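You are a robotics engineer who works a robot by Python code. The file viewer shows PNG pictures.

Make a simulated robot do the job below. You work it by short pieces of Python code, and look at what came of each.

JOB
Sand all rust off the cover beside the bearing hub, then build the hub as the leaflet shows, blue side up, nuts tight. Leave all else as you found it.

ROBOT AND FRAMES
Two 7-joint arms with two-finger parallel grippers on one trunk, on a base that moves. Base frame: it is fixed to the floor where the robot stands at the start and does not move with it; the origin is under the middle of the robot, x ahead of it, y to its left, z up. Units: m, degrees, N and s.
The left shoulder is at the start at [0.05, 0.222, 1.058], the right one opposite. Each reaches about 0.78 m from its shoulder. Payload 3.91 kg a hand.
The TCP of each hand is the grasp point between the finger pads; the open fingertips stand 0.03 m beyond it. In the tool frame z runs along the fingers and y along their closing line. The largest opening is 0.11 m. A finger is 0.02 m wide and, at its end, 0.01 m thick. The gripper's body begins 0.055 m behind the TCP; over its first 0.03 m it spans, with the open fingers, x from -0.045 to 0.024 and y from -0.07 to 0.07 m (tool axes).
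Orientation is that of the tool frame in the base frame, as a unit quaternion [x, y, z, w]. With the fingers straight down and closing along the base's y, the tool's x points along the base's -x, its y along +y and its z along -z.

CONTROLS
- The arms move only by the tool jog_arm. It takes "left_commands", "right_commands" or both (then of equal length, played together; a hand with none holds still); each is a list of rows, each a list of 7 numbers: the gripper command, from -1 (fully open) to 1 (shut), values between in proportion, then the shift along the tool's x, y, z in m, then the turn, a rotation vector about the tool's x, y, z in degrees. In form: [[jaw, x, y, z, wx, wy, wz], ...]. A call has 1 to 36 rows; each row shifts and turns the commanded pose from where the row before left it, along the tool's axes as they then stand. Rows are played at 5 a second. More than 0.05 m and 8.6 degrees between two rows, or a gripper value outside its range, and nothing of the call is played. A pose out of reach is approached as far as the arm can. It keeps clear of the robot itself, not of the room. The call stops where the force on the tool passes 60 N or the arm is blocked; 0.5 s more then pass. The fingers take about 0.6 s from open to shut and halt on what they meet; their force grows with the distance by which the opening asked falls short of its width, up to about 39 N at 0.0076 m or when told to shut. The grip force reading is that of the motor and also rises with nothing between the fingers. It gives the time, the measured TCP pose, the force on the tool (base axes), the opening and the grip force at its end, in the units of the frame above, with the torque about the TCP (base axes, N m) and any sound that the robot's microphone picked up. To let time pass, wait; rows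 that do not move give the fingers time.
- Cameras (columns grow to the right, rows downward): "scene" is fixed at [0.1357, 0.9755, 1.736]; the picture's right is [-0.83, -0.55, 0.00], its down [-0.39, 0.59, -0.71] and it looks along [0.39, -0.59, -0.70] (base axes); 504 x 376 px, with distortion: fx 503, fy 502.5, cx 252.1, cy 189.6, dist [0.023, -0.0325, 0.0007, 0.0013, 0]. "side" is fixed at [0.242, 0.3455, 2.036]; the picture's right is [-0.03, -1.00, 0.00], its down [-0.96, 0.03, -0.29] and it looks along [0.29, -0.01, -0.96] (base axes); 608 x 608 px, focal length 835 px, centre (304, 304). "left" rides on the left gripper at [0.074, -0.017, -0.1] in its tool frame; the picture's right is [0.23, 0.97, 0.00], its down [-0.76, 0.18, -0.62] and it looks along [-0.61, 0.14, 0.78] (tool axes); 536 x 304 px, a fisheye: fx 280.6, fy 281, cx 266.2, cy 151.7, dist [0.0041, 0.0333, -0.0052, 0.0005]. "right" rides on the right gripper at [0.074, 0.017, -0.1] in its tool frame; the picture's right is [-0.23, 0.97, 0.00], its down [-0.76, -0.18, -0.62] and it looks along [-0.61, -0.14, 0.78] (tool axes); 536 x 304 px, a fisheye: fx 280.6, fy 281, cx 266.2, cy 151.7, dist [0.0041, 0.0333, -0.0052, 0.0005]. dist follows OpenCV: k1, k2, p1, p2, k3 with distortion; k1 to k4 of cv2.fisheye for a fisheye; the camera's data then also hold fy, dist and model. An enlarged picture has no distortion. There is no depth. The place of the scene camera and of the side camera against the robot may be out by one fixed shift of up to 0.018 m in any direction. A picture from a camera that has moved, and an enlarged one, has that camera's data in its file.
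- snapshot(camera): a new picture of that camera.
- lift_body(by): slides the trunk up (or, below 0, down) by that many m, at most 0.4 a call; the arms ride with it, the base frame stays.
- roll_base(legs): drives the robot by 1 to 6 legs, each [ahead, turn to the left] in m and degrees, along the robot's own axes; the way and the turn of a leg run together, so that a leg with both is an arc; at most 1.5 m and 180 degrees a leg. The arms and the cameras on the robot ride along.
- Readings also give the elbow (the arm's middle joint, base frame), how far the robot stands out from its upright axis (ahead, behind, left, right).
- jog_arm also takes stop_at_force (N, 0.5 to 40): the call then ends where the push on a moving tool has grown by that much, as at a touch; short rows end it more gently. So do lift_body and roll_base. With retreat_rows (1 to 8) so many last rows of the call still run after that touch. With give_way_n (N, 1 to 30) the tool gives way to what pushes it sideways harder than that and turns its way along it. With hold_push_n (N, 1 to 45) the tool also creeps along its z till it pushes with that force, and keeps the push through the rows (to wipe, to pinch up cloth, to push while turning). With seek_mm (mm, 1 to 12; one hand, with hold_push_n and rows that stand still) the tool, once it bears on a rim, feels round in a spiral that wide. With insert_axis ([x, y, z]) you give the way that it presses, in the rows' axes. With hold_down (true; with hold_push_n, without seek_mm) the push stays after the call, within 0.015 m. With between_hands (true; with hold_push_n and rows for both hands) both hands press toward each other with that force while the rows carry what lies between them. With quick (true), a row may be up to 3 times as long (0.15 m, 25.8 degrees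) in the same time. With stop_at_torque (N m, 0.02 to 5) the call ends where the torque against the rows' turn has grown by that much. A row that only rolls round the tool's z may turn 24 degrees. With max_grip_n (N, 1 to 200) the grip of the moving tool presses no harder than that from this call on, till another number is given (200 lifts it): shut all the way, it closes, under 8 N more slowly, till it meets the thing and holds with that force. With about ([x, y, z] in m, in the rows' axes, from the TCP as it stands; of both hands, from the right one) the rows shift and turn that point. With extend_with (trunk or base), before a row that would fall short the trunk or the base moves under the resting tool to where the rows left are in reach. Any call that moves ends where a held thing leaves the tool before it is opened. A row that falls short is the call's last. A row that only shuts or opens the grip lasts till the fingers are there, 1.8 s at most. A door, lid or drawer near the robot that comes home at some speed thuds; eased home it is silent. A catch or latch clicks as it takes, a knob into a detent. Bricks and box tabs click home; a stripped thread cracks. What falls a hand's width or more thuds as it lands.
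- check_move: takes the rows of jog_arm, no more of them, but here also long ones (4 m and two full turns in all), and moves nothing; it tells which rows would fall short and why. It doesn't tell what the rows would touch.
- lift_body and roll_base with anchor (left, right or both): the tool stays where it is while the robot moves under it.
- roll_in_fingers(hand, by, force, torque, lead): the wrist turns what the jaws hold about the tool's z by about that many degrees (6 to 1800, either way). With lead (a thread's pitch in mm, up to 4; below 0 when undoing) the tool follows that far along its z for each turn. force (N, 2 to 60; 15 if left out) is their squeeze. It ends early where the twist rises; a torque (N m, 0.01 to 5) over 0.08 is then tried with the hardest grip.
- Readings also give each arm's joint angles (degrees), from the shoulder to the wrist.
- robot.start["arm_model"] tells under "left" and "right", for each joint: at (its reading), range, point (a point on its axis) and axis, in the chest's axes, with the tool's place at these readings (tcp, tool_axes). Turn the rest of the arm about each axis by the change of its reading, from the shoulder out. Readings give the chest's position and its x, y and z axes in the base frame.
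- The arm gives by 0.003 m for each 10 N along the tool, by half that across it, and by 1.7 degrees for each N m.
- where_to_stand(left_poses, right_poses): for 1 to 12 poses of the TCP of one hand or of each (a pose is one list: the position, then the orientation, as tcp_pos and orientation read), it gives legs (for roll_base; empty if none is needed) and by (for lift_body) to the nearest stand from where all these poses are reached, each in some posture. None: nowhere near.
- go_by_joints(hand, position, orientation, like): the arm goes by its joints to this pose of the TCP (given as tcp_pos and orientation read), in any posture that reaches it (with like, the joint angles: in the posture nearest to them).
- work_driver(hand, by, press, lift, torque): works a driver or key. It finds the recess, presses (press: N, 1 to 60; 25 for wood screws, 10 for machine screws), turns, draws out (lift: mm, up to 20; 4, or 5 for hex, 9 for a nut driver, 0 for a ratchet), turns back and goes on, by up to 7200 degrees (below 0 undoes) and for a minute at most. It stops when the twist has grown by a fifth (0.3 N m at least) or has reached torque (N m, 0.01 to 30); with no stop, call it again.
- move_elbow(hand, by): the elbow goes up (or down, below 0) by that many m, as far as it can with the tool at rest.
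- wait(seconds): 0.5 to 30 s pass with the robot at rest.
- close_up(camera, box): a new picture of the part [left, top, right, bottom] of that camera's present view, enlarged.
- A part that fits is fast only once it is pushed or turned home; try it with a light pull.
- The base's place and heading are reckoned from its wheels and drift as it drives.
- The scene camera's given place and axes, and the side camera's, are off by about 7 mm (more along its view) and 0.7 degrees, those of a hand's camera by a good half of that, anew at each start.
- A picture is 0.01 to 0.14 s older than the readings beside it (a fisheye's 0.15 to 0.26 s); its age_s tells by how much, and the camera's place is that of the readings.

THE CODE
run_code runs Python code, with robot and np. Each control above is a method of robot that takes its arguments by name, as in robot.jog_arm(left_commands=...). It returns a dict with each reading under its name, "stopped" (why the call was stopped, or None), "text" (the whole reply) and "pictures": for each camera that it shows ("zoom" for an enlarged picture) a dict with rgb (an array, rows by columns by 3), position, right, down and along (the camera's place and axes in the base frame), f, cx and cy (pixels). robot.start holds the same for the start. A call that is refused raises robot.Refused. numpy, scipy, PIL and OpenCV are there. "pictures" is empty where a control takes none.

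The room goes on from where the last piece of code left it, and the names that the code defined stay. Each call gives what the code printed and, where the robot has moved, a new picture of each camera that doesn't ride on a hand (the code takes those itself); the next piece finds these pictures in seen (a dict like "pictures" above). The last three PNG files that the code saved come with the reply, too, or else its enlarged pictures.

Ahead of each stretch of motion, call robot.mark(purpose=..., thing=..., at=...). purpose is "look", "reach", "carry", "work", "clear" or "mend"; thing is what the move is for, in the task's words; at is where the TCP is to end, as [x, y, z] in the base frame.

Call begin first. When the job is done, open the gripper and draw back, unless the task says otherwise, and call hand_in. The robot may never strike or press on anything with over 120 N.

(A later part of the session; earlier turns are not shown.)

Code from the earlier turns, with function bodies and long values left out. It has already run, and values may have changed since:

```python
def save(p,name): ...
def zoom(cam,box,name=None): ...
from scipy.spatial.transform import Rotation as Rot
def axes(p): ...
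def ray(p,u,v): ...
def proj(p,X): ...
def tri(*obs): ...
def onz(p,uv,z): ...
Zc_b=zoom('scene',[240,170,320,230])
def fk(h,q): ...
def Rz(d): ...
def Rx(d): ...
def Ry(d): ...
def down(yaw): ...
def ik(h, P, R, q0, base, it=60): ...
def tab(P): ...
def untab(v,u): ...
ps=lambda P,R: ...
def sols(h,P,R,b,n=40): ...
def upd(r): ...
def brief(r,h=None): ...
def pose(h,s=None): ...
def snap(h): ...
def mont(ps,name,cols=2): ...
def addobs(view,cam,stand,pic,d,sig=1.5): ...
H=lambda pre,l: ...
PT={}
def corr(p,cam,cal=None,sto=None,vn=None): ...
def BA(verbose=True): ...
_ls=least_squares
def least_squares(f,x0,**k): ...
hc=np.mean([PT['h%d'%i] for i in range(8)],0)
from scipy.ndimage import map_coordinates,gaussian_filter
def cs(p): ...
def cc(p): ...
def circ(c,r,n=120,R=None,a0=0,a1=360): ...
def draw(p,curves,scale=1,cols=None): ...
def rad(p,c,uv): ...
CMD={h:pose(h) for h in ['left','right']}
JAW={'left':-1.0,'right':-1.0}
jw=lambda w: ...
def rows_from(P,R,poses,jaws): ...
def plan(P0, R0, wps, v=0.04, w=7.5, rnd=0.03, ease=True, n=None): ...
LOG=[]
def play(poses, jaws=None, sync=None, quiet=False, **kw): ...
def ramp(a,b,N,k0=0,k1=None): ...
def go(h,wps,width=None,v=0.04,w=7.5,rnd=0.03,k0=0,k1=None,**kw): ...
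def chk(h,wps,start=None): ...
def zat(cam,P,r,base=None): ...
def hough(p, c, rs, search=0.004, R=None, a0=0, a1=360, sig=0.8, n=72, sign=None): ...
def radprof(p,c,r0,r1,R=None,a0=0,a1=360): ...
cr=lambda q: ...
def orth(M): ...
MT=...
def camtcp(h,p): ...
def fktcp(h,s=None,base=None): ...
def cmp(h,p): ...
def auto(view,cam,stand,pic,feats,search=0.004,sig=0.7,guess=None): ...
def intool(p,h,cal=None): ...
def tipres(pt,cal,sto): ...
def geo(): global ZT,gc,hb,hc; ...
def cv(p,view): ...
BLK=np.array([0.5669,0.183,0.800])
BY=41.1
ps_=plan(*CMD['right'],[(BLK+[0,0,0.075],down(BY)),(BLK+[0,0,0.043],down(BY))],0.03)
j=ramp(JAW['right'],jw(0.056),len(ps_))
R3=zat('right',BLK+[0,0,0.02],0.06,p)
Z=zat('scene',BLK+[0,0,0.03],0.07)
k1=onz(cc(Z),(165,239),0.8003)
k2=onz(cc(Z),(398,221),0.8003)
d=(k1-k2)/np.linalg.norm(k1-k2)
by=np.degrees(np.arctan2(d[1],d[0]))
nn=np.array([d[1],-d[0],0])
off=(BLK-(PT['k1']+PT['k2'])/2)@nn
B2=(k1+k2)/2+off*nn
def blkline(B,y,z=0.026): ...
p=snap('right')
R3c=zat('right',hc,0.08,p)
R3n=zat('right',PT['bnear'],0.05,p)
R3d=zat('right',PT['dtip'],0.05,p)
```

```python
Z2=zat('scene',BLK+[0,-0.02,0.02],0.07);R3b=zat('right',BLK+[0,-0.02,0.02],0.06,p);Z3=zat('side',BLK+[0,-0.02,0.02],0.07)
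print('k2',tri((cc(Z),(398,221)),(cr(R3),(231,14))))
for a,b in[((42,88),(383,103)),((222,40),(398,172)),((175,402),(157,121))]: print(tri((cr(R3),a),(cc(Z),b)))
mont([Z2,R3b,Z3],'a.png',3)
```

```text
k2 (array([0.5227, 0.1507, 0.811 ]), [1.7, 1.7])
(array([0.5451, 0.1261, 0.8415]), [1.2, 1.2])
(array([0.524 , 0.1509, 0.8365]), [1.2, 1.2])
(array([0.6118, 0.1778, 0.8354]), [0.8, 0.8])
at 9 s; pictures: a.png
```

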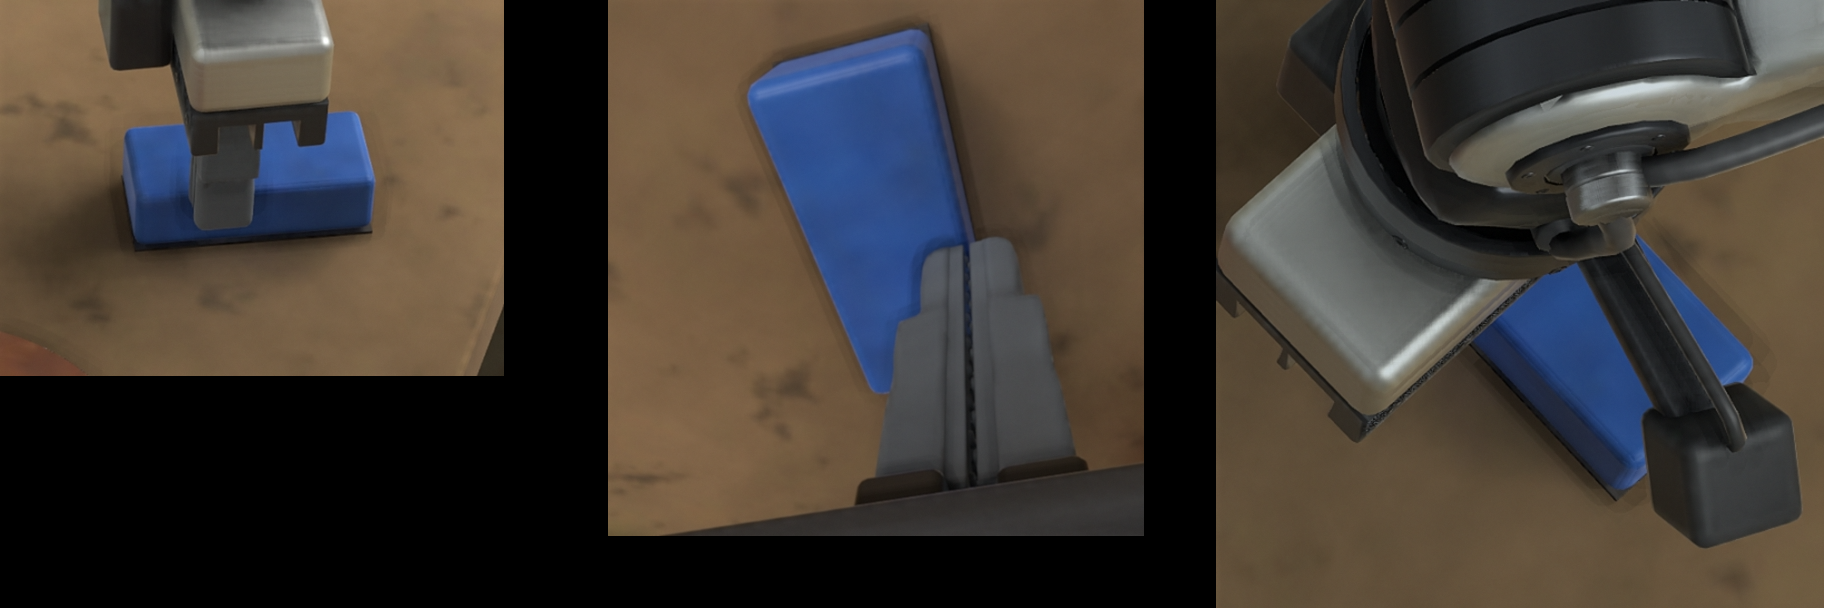

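```python
o1=(cs(Z3),(400,499));o2=(cc(Z2),(372,232));o3=(cr(R3b),(320,24))
print(tri(o1,o2),tri(o1,o3),tri(o2,o3));print([onz(*o,0.8003) for o in(o1,o2,o3)])
print({k:v for k,v in Z2.items() if k!='rgb'});print({k:v for k,v in Zc_b.items() if k!='rgb'})
print({k:v for k,v in Z3.items() if k!='rgb'});print({k:v for k,v in R3b.items() if k!='rgb'})
Zt=zat('scene',hc,0.08);Zu=zat('side',hc,0.08)
mont([draw(cc(Zt),[circ(PT['h%d'%i],0.0046,16) for i in range(8)]),draw(cs(Zu),[circ(PT['h%d'%i],0.0046,16) for i in range(8)])],'a.png')
```

```text
(array([0.526 , 0.1409, 0.8002]), [0.2, 0.2]) (array([0.5176, 0.1496, 0.8453]), [2.3, 2.3]) (array([0.5228, 0.1506, 0.8109]), [1.6, 1.6])
[array([0.5262, 0.1409, 0.8003]), array([0.5257, 0.1409, 0.8003]), array([0.5259, 0.1512, 0.8003])]
{'position': array([0.1357, 0.9756, 1.736 ]), 'right': array([-0.8335, -0.5526,  0.    ]), 'down': array([-0.3894,  0.5874, -0.7094]), 'along': array([ 0.392 , -0.5913, -0.7048]), 'f': 3502.6, 'cx': 29.7, 'cy': 143.7, 'age_s': 0.06}
{'position': array([0.1357, 0.9755, 1.736 ]), 'right': array([-0.8335, -0.5526,  0.    ]), 'down': array([-0.3894,  0.5874, -0.7094]), 'along': array([ 0.392 , -0.5913, -0.7048]), 'f': 3154.2, 'cx': 77.1, 'cy': 122.9, 'age_s': 0.075}
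{'position': array([0.242 , 0.3455, 2.036 ]), 'right': array([-0.0267, -0.9996,  0.    ]), 'down': array([-0.9565,  0.0256, -0.2906]), 'along': array([ 0.2905, -0.0078, -0.9568]), 'f': 5580.5, 'cx': -481.1, 'cy': 193.8, 'age_s': 0.101}
{'position': array([0.4987, 0.1499, 0.9599]), 'right': array([-0.4755,  0.8796, -0.0073]), 'down': array([0.6829, 0.3742, 0.6275]), 'along': array([ 0.5546,  0.2934, -0.7787]), 'f': 545.0, 'cx': 352.3, 'cy': 362.1, 'age_s': 0.201}
at 9 s; pictures: a.png
```

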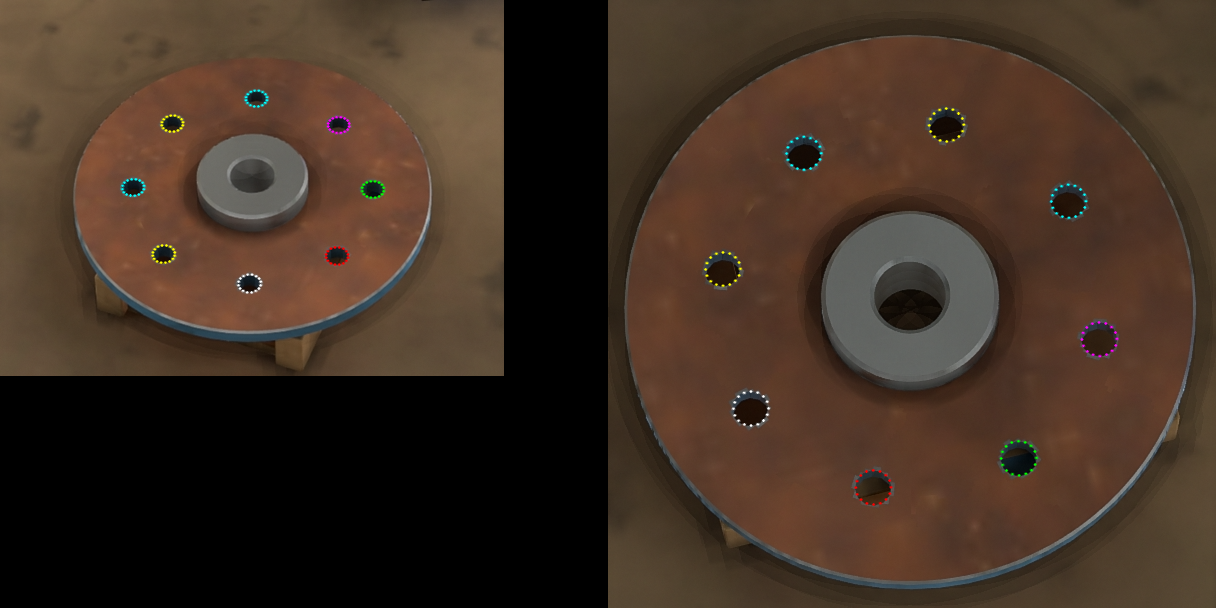

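```python
robot.mark(purpose='mend',thing='sanding block',at=[0.572,0.157,0.872])
ps_=plan(*CMD['right'],[(CMD['right'][0]+[0,0,0.016],down(40.5)),([0.572,0.157,0.874],down(40.1))],0.02,rnd=0.008)
r=play({'right':ps_},{'right':ramp(1.0,jw(0.07),len(ps_),1)})
p=snap('right');cmp('right',p);R3=zat('right',B2+[0,0,0.02],0.06,p);Z=zat('scene',B2+[0,0,0.03],0.07)
mont([draw(cr(R3),[blkline(B2,by)]),draw(cc(Z),[blkline(B2,by)])],'a.png')
```

```text
right at [0.5729 0.1573 0.8734] err mm [ 0.9  0.3 -0.6] deg [0.47 0.05 0.14] F [-0.8, -0.2, -0.5] T [-0.06, 0.03, -0.01] w 0.0703 0.0 q [91.8, 74.5, -91.0, 134.3, -89.1, 89.8, -124.8]
{"right joints allow a turn about the tool's z of": [290.0, -40.0], 'stops so far': '1, the hardest at 84 N'}
right cam [ 0.73 -1.25  1.36 -0.18 -0.03 -0.03] fk [ 0.22 -2.61 -1.91 -0.09  0.03 -0.07] cmd [-0.9  -0.3   0.6  -0.47 -0.05 -0.14]
at 10 s; pictures: scene, side, a.png
```

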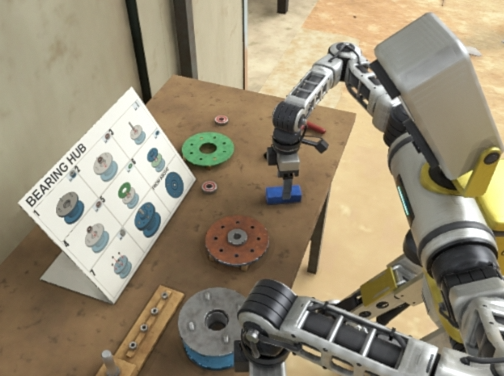

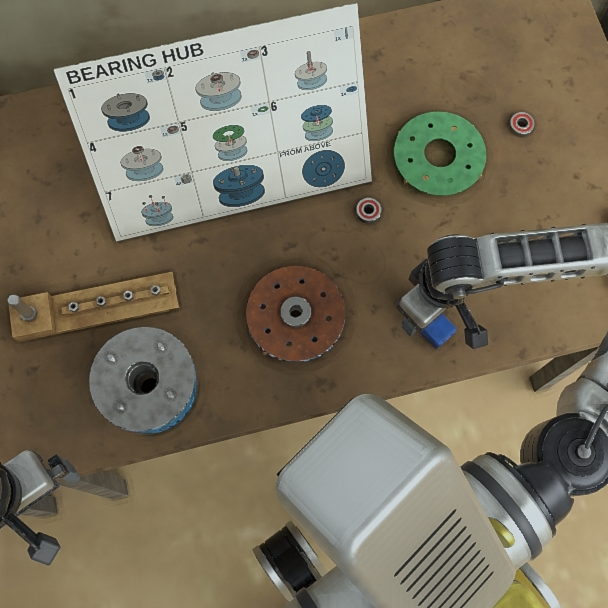

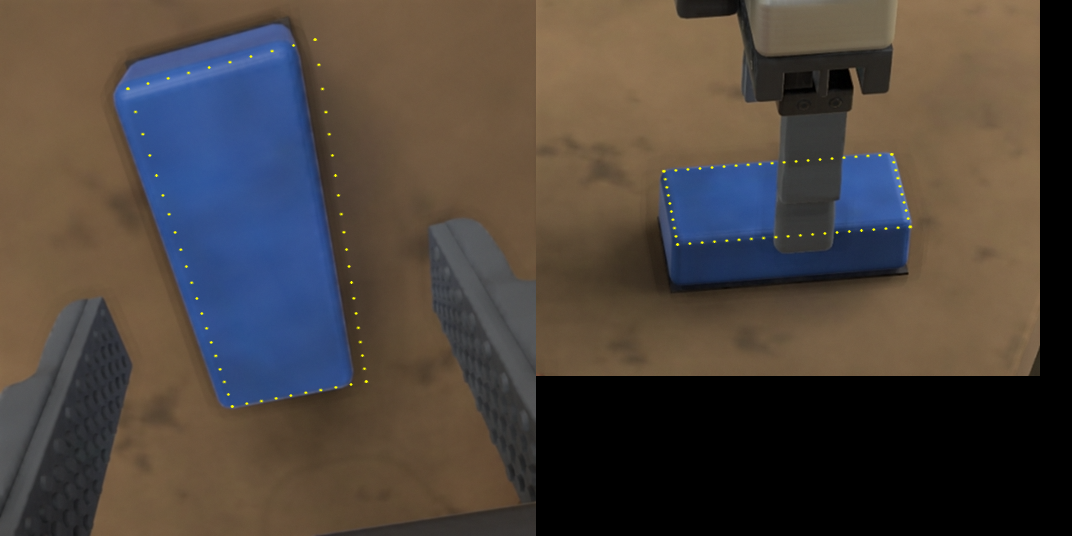

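```python
def still(h,n=2,jaw=None,**kw): return play({h:[CMD[h]]*n},{h:JAW[h] if jaw is None else jaw},**kw)
def go(h,wps,width=None,v=0.04,w=7.5,rnd=0.03,k0=0,k1=None,rest=0,**kw):
    ps_=plan(*CMD[h],wps,v,w,rnd)
    j=[JAW[h]] if width is None else ramp(JAW[h],jw(width),len(ps_),k0,k1)
    return play({h:ps_+[ps_[-1]]*rest},{h:j},**kw)
robot.mark(purpose='reach',thing='sanding block',at=[0.5724,0.155,0.843])
r=go('right',[([0.5724,0.155,0.843],down(40.1))],v=0.015,rest=1)
if not r['stopped']:
    r=still('right',1,1.0)
p=snap('right');cmp('right',p);R3=zat('right',B2+[0,0,0.02],0.06,p);Z=zat('scene',B2+[0,0,0.03],0.07)
mont([draw(cr(R3),[blkline(B2,by)]),draw(cc(Z),[blkline(B2,by)])],'a.png')
```

```text
right at [0.5727 0.1546 0.8427] err mm [ 0.3 -0.4 -0.3] deg [0.18 0.19 0.03] F [0.3, -0.3, -0.2] T [0.02, -0.02, 0.01] w 0.0703 0.0 q [87.2, 74.6, -93.6, 134.2, -94.9, 85.8, -124.8]
{"right joints allow a turn about the tool's z of": [290.0, -40.0], 'stops so far': '1, the hardest at 84 N'}
right at [0.5726 0.1546 0.8428] err mm [ 0.2 -0.4 -0.2] deg [0.18 0.19 0.03] F [0.3, 0.1, -0.4] T [0.0, 0.04, 0.01] w 0.0392 38.8 q [87.3, 74.6, -93.6, 134.2, -94.9, 85.8, -124.8]
{'left_mean force': [-0.13, 0.02, 0.33], 'right_mean force': [-0.12, -0.14, 0.58], "right joints allow a turn about the tool's z of": [290.0, -40.0], 'stops so far': '1, the hardest at 84 N'}
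right cam [ 0.12 -0.31  0.66  0.09 -0.19 -0.02] fk [ 0.49 -1.67 -2.68  0.08 -0.22  0.03] cmd [-0.2   0.4   0.2  -0.18 -0.19 -0.03]
at 12 s; pictures: scene, side, a.png
```

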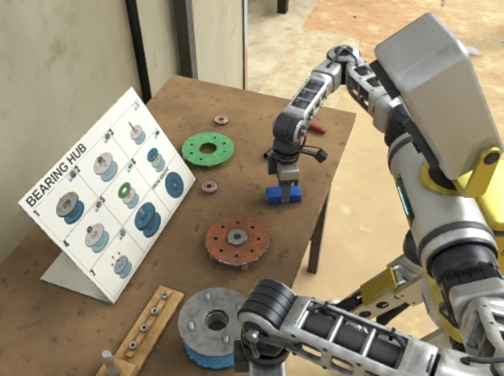

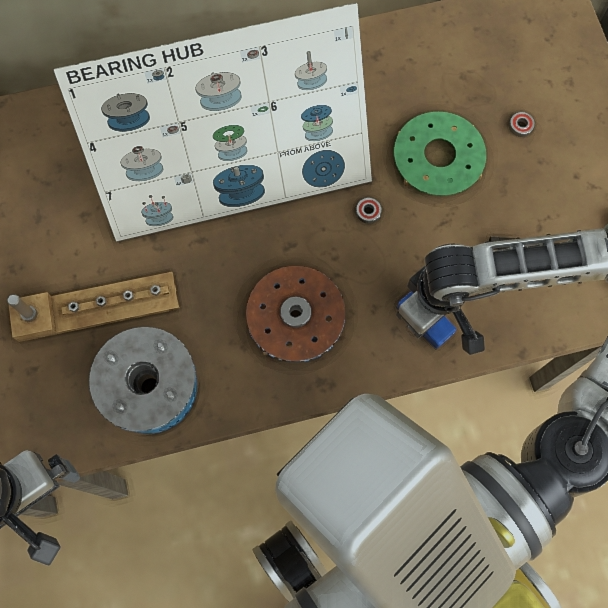

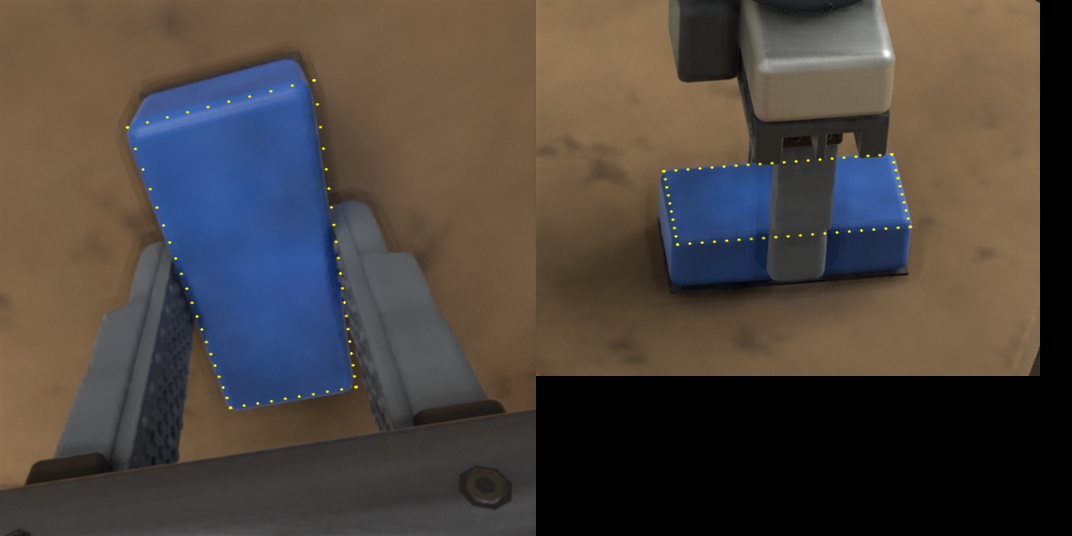

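```python
def sp(psi,r,t=0,z=0.8713,side=-1):
    # block beside the boss: yaw psi, radius r, shift t along the block
    return (np.array([hc[0],hc[1],z])+Rz(psi)@np.array([t,side*r,0]),down(psi))
tg=sp(76,0.046,0,0.879)
robot.mark(purpose='carry',thing='sanding block',at=[float(x) for x in sp(76,0.046)[0]])
r=go('right',[([0.575,0.17,0.895],down(43)),(tg[0]+[0,-0.01,0.022],down(74)),tg],v=0.04,rnd=0.025,rest=2)
p=snap('right');cmp('right',p);R4=zat('right',hc,0.09,p);Z=zat('scene',hc,0.09)
mont([draw(cr(R4),[circ(PT['h%d'%i],0.0046,16) for i in range(8)]+[circ(PT['boss'],0.0232,40)]),Z],'a.png')
```

```text
right at [0.6245 0.3417 0.8765] err mm [-0.7 -1.6 -2.5] deg [-0.05  0.25 -0.13] F [0.1, 0.8, -1.0] T [-0.01, -0.01, 0.01] w 0.0392 39.3 q [93.2, 36.4, -92.0, 96.6, -87.3, 89.6, -160.1]
{'left_mean force': [0.12, 0.19, -0.14], 'right_mean force': [0.09, 0.26, -1.24], "right joints allow a turn about the tool's z of": [330.0, -10.0], 'stops so far': '1, the hardest at 84 N'}
right cam [ 0.08  0.23  4.61  0.03  0.01 -0.15] fk [ 0.13 -1.45  3.21  0.04 -0.09 -0.06] cmd [ 0.67  1.64  2.5   0.05 -0.25  0.13]
at 14 s; pictures: scene, side, a.png
```

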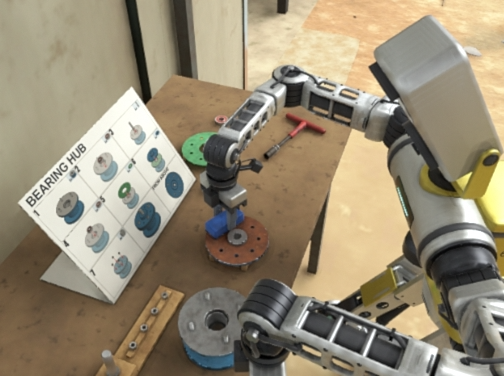

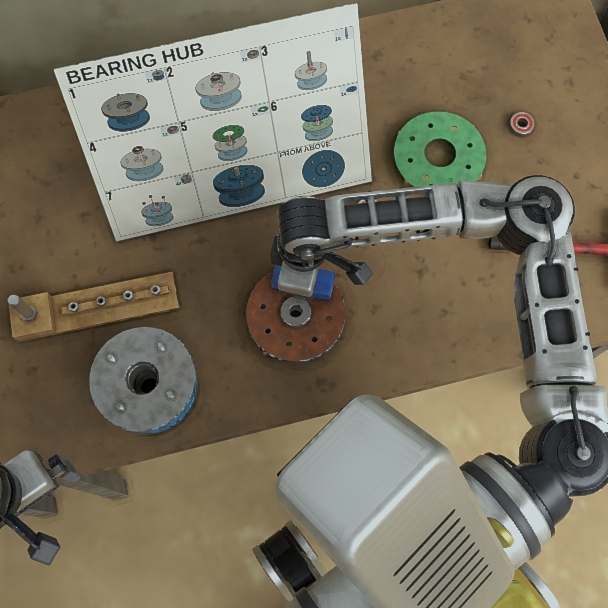

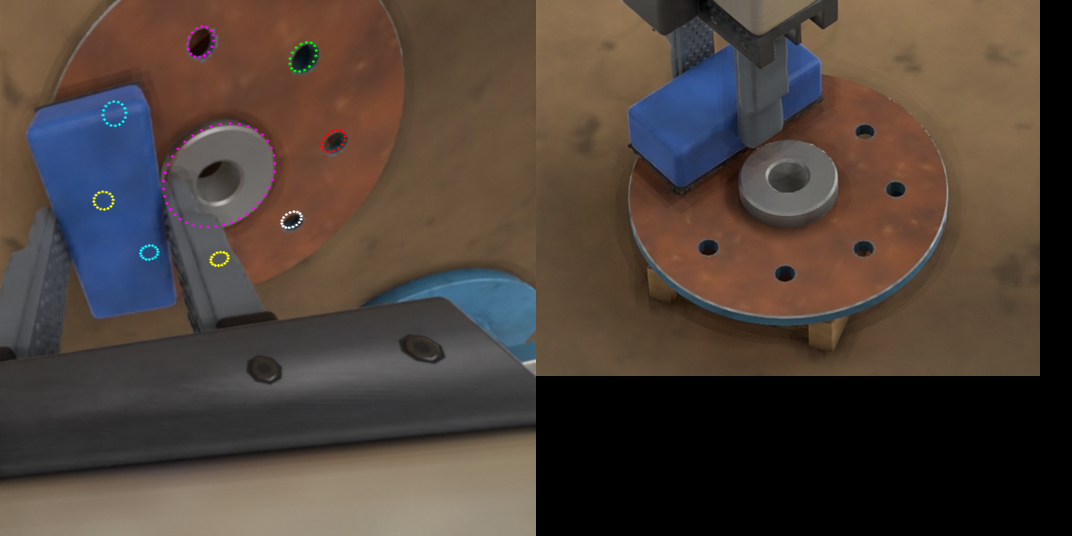

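```python
def locate(h,pics_feats,search=0.003,prior=None,show=True):
    # TCP pose from known circles seen by the hand camera
    obs=[]
    for pic,feats in pics_feats:
        q=corr(pic,h)
        for c0,rs in feats:
            c,s=hough(q,c0,rs,search);obs.append((pic,np.array(c0),proj(q,c)[0],s))
    P0,R0=prior or CMD[h]
    def camof(pic,x):
        R=Rot.from_rotvec(x[3:]).as_matrix()@R0;q=dict(pic);q['position']=P0+x[:3]+R@MT[h][0];q['right'],q['down'],q['along']=(R@MT[h][1]).T;return corr(q,h)
    def f(x): return np.concatenate([(proj(camof(pic,x),c)[0]-uv)/(pic['f']*0.00015/np.linalg.norm(c-pic['position'])) for pic,c,uv,s in obs]+[x[:3]/0.0015,x[3:]/0.002])
    s=_ls(f,np.zeros(6),x_scale=0.001,loss='soft_l1');x=s.x
    if show: print('locate',np.round(x[:3]*1000,2),np.round(np.degrees(x[3:]),2),'res',np.round(s.fun[:-6],1))
    return P0+x[:3],Rot.from_rotvec(x[3:]).as_matrix()@R0
Pv,Rv=locate('right',[(R4,[(PT[k],[0.0046]) for k in['h2','h3','h4','h5']])])
CMD['right']=(Pv,CMD['right'][1])
robot.mark(purpose='work',thing='sand the rust off the cover',at=[float(x) for x in sp(76,0.0445)[0]])
ps_=plan(*CMD['right'],[sp(76,0.0445,0,0.868)],0.002,ease=False)
r=play({'right':ps_},stop_at_force=3)
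```

```text
locate [-0.86 -1.61  0.56] [-0.02  0.03 -0.19] res [-0.1 -1.3  0.2  0.5 -0.   1.1 -0.1 -0.6]
right at [0.6242 0.3435 0.8719] err mm [ 0.5 -0.2  3.9] deg [0.02 0.16 0.19] F [-0.4, -1.3, 0.5] T [0.03, -0.01, 0.0] w 0.0392 39.3 q [92.4, 36.0, -92.2, 96.2, -87.9, 89.0, -160.5]
{"right joints allow a turn about the tool's z of": [330.0, -10.0], 'stops so far': '1, the hardest at 84 N', 'stopped in row 6 (right hand)': "the force on the tool changed by as much as was asked; the commanded pose now lies on the row's line, as far along as the tool got"}
STOPPED stopped in row 6 (right hand): the force on the tool changed by as much as was asked; the commanded pose now lies on the row's line, as far along as the tool got
at 16 s; pictures: scene, side
```

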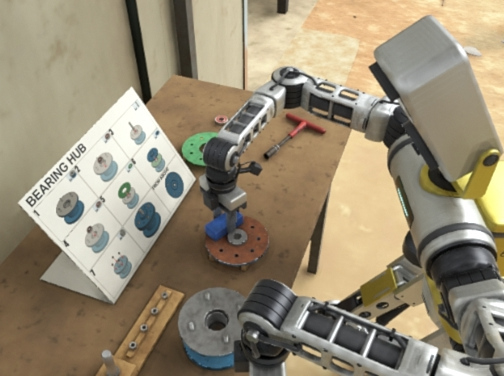

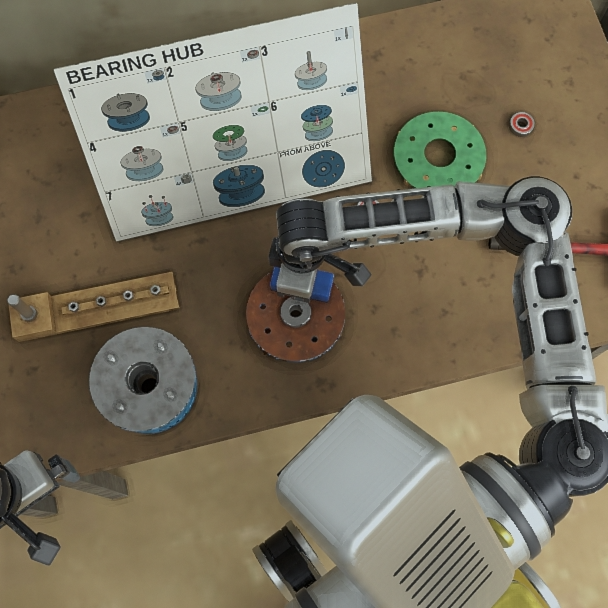

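```python
CMD['right']=sp(76,0.0446)
seq=[sp(76,0.0446)]*2
ts=[0.015,0,-0.015,0]*3
for i,t in enumerate(ts): seq.append(sp(76-(i+1)*4,0.0445,t))
r=play({'right':seq},hold_push_n=8)
def look_cover(name='a.png'):
    a=zat('side',hc,0.085);b=zat('scene',hc,0.085);p=snap('right');c=zat('right',hc,0.09,p)
    hs=[circ(PT['h%d'%i],0.0046,12) for i in range(8)]
    mont([draw(cs(a),hs),draw(cc(b),hs),draw(cr(c),hs)],name,3);return a,b,c
a,b,c=look_cover()
```

```text
right at [0.5983 0.3154 0.8713] err mm [-3.1  0.2  0. ] deg [0.19 0.17 0.13] F [-5.7, -1.6, 8.8] T [0.0, -0.12, 0.04] w 0.0392 39.1 q [91.9, 41.2, -91.4, 106.4, -88.6, 89.1, -107.3]
{"right joints allow a turn about the tool's z of": [280.0, -60.0], 'stops so far': '1, the hardest at 84 N'}
at 19 s; pictures: scene, side, a.png
```

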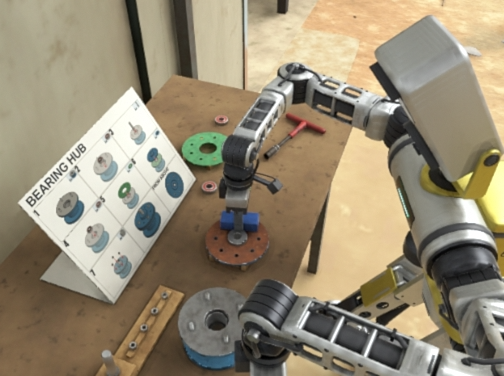

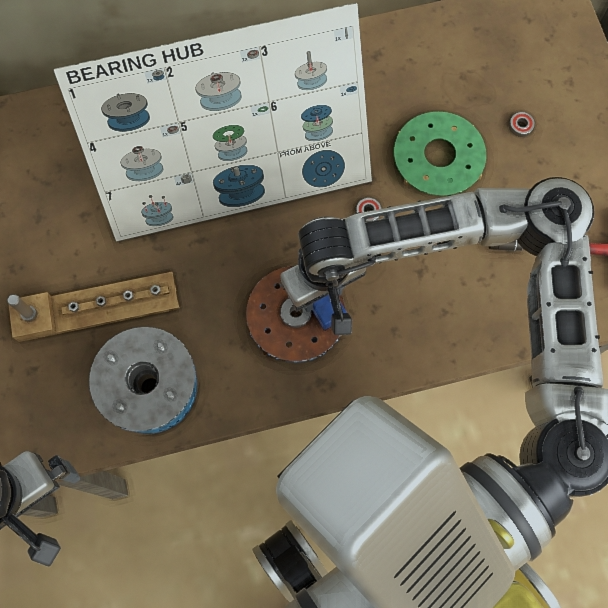

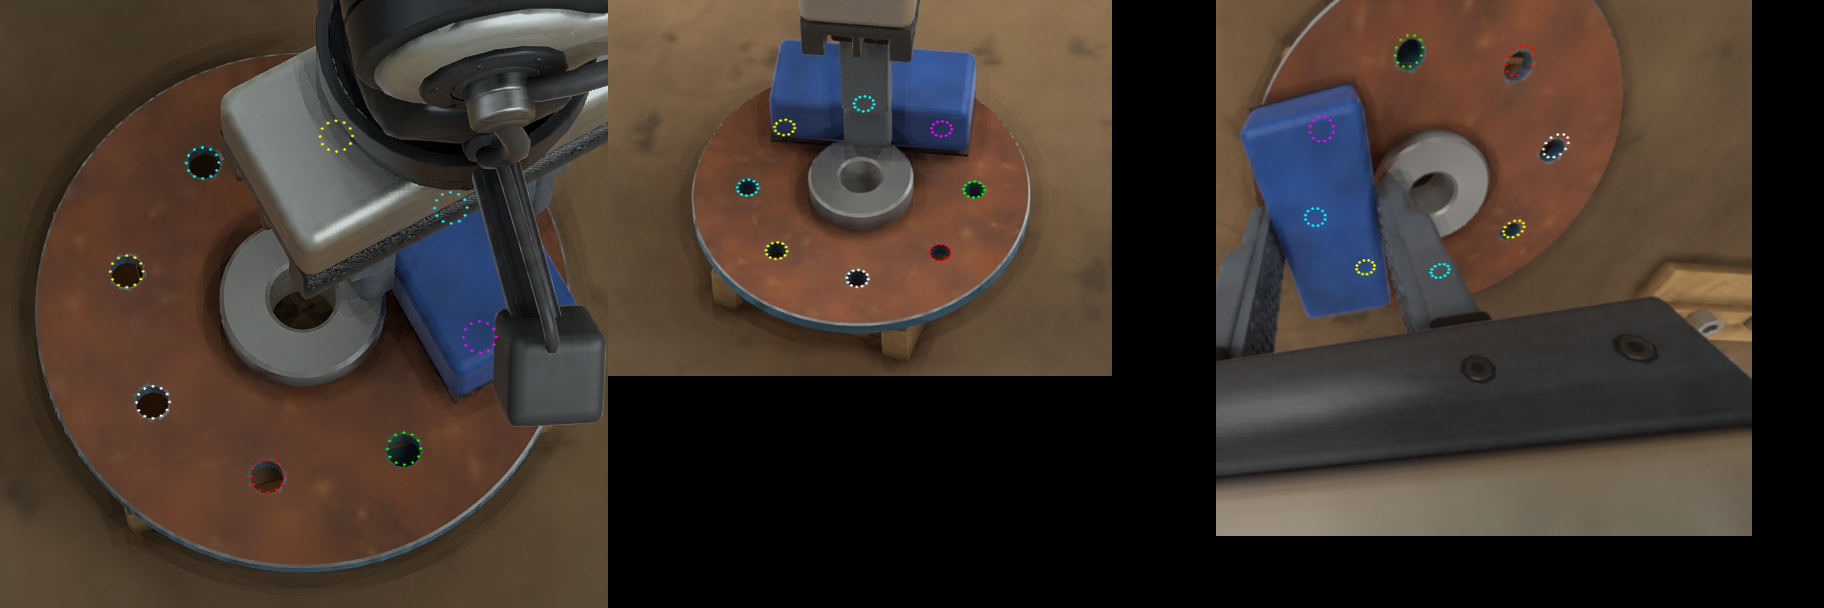

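```python
def strokes(psi0,psi1,r0,r1=None,amp=0.02,N=36,side=-1,ph=0):
    r1=r0 if r1 is None else r1
    return [sp(psi0+(psi1-psi0)*(i+1)/N,r0+(r1-r0)*(i+1)/N,amp*[1,0,-1,0][(i+ph)%4],side=side) for i in range(N)]
robot.mark(purpose='work',thing='sand the rust off the cover',at=[float(x) for x in sp(-80,0.0445)[0]])
r=play({'right':strokes(28,-80,0.0445,amp=0.022)},hold_push_n=10)
a,b,c=look_cover()
```

```text
right at [0.536  0.3502 0.8712] err mm [-0.7  3.5 -0.1] deg [ 0.18 -0.15  0.3 ] F [-2.0, 3.2, 8.7] T [-0.25, -0.22, 0.08] w 0.0392 39.0 q [88.9, 31.9, -87.7, 109.6, -90.4, 91.8, 13.0]
{"right joints allow a turn about the tool's z of": [160.0, -180.0], 'stops so far': '1, the hardest at 84 N'}
at 27 s; pictures: scene, side, a.png
```

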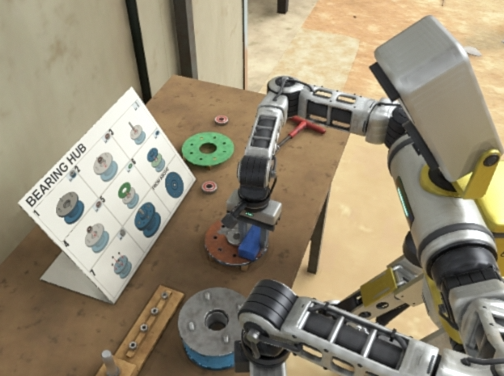

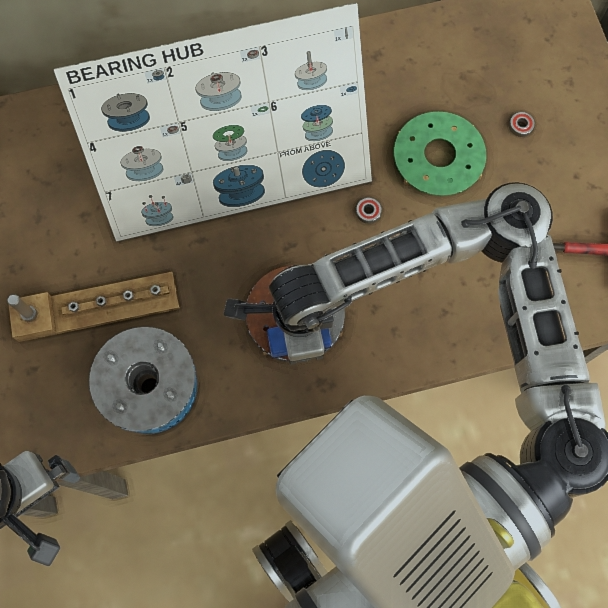

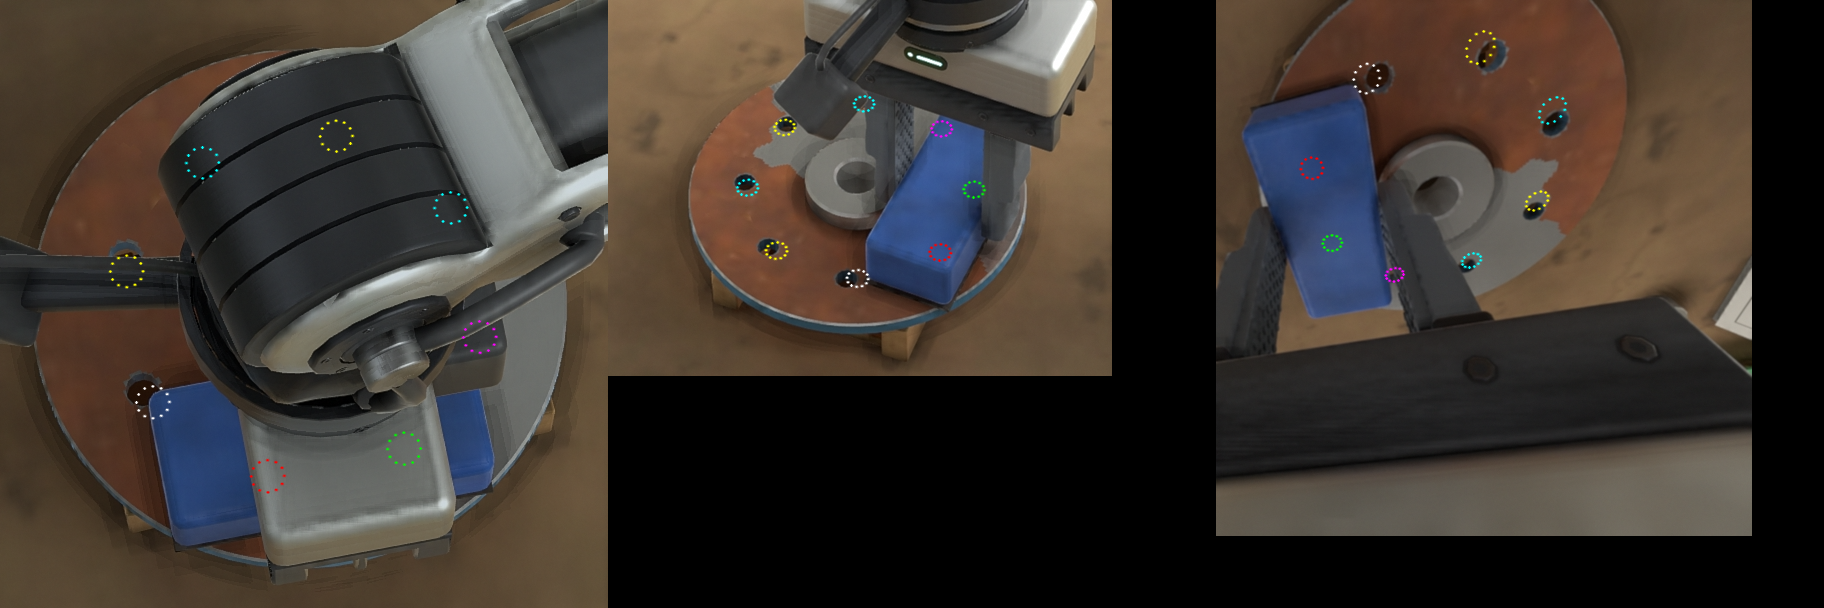

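```python
hc0=hc.copy();HP0=np.array([PT['h%d'%i] for i in range(8)]);HR=0.0506
COV=np.array([0.,0.,0.])
def edge_score(p,curves,sig=0.8,cache={}):
    key=id(p['rgb'])
    if key not in cache:
        im=np.asarray(p['rgb'],float);im=np.stack([gaussian_filter(im[...,k],sig) for k in range(3)],-1);cache[key]=(np.gradient(im,axis=(0,1)),p['rgb'])
    gy,gx=cache[key][0];out=[]
    for cu in curves:
        a=proj(p,cu);t=np.gradient(a,axis=0);nn=np.c_[t[:,1],-t[:,0]];nn/=np.linalg.norm(nn,axis=1)[:,None]+1e-9
        g=np.stack([map_coordinates(gx[...,k],a[:,::-1].T,order=1)*nn[:,0]+map_coordinates(gy[...,k],a[:,::-1].T,order=1)*nn[:,1] for k in range(3)],1)
        out.append(np.sqrt(np.linalg.norm(g,axis=1)))
    return np.concatenate(out).mean()
from scipy.optimize import minimize
import itertools
def search(f,x0,rg,n=5):
    x0=np.array(x0,float);rg=np.array(rg,float)
    c=[x0+rg*np.array(k) for k in itertools.product(*[np.linspace(-1,1,n)]*len(x0))]
    sc=np.array([f(x) for x in c]);best=None
    for i in np.argsort(-sc)[:3]:
        s=minimize(lambda y:-f(c[i]+y*rg),np.zeros(len(x0)),method='Nelder-Mead',options=dict(initial_simplex=np.vstack([np.zeros(len(x0)),np.eye(len(x0))/n]),xatol=0.005,fatol=1e-3))
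        if best is None or s.fun<best[0]: best=(s.fun,c[i]+s.x*rg)
    return best[1],-best[0]
def covholes(x): return (HP0-hc0)@Rz(x[2]).T+hc0+[x[0],x[1],0]
def covfit(a,b):
    global COV,hc
    qa,qb=cs(a),cc(b)
    def f(x):
        cu=[circ(h,0.0046,20) for h in covholes(x)]+[circ(hc0+[x[0],x[1],0],0.0748,80),circ(hc0+[x[0],x[1],0.009],0.0232,40)]
        return edge_score(qa,cu)+edge_score(qb,cu)
    COV,s=search(f,COV,[0.003,0.003,6],7);hc=hc0+[COV[0],COV[1],0];print('cover shift mm',COV[:2]*1000,'turn',COV[2],s)
covfit(a,b)
def look_cover(name='a.png'):
    a=zat('side',hc,0.085);b=zat('scene',hc,0.085);p=snap('right');c=zat('right',hc,0.09,p);covfit(a,b)
    hs=[circ(h,0.0046,8) for h in covholes(COV)]
    mont([draw(cs(a),hs),draw(cc(b),hs),c],name,3);return a,b,c
robot.mark(purpose='work',thing='sand the rust off the cover',at=[float(x) for x in sp(-150,0.0447)[0]])
r=play({'right':strokes(-80,-152,0.0447,amp=0.022)},hold_push_n=8)
a,b,c=look_cover()
```

```text
cover shift mm [1.0764 1.1738] turn -3.5847253785126 5.552533790236122
right at [0.5631 0.3974 0.8721] err mm [2.5 2.3 0.8] deg [0.   0.   0.24] F [3.7, 1.4, 7.1] T [-0.13, -0.06, 0.05] w 0.0392 39.1 q [87.3, 24.2, -85.5, 95.0, -92.1, 93.5, 78.0]
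{"right joints allow a turn about the tool's z of": [90.0, -250.0], 'stops so far': '1, the hardest at 84 N'}
cover shift mm [0.8088 1.1229] turn -4.182909425716085 6.1416240152558395
at 35 s; pictures: scene, side, a.png
```

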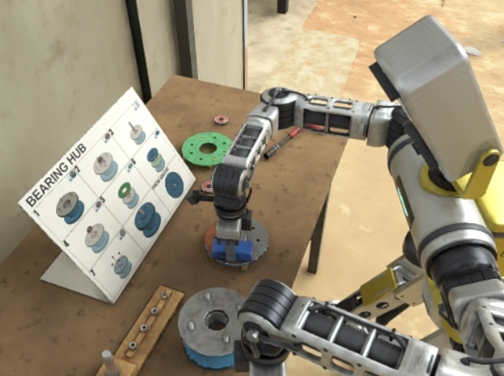

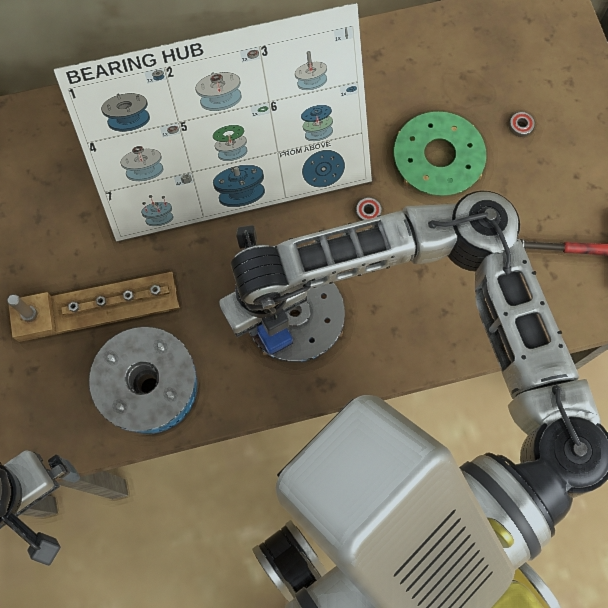

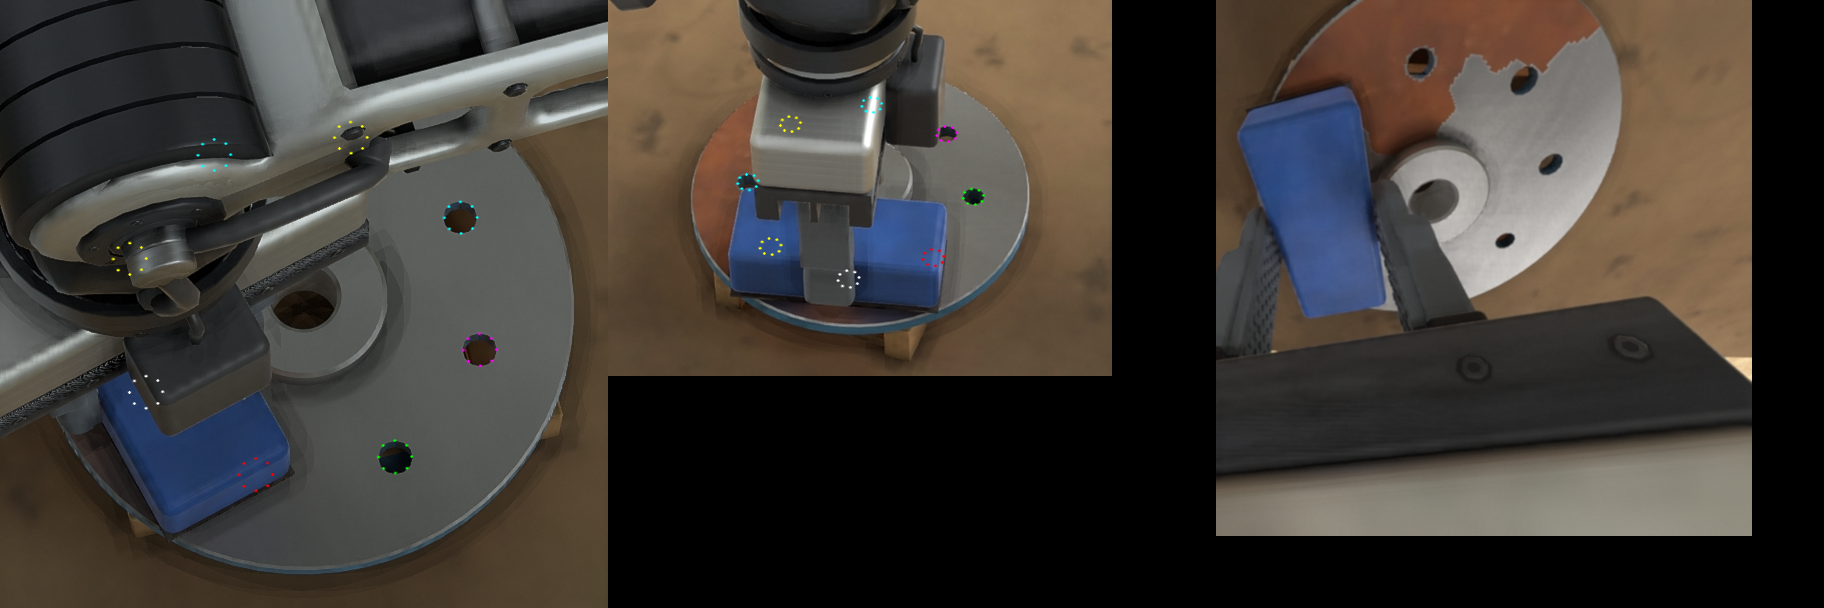

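```python
robot.mark(purpose='work',thing='sand the rust off the cover',at=[float(x) for x in sp(-230,0.0447)[0]])
r=play({'right':strokes(-152,-230,0.0447,amp=0.022)},hold_push_n=8)
a,b,c=look_cover()
```

```text
right at [0.6164 0.3856 0.8719] err mm [0.8 1.3 0.6] deg [-0.11  0.3   0.1 ] F [1.9, -2.1, 7.7] T [-0.25, -0.02, 0.09] w 0.0392 38.8 q [85.6, 27.8, -82.8, 88.6, -93.8, 95.0, 145.9]
{"right joints allow a turn about the tool's z of": [20.0, -310.0], 'stops so far': '1, the hardest at 84 N'}
cover shift mm [0.9653 1.1297] turn -4.350012076434749 7.288027840155158
at 42 s; pictures: scene, side, a.png
```

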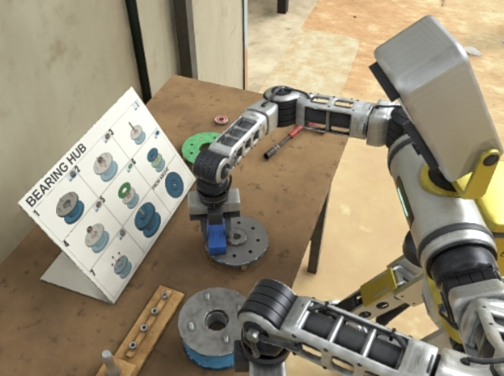

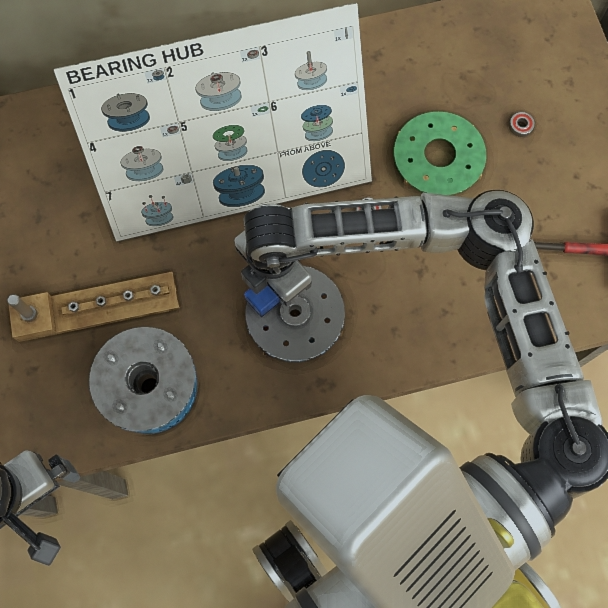

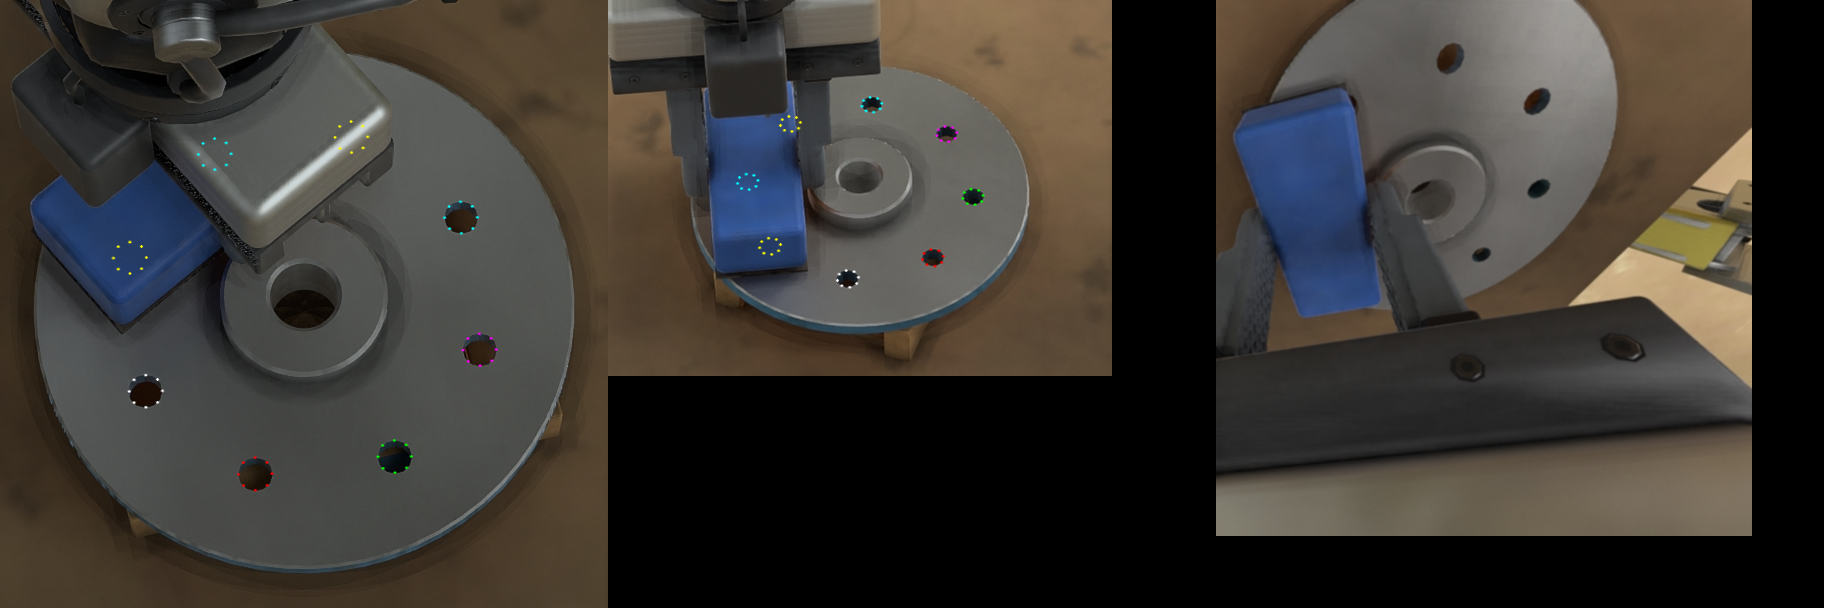

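```python
robot.mark(purpose='work',thing='sand the rust off the cover',at=[float(x) for x in sp(-232,0.056)[0]])
r=play({'right':strokes(-230,-243,0.0443,amp=0.022,N=16)+strokes(-243,-232,0.047,0.057,amp=0.022,N=16)},hold_push_n=8)
a,b,c=look_cover()
```

```text
right at [0.6284 0.3908 0.8717] err mm [2.  0.1 0.4] deg [-0.05  0.15  0.05] F [2.7, -4.6, 7.9] T [-0.2, 0.09, 0.06] w 0.0392 39.2 q [84.8, 26.3, -81.4, 84.7, -95.1, 95.9, 145.3]
{"right joints allow a turn about the tool's z of": [20.0, -310.0], 'stops so far': '1, the hardest at 84 N'}
cover shift mm [2.0994 0.609 ] turn -4.5902553874884795 7.663189061964996
at 49 s; pictures: scene, side, a.png
```

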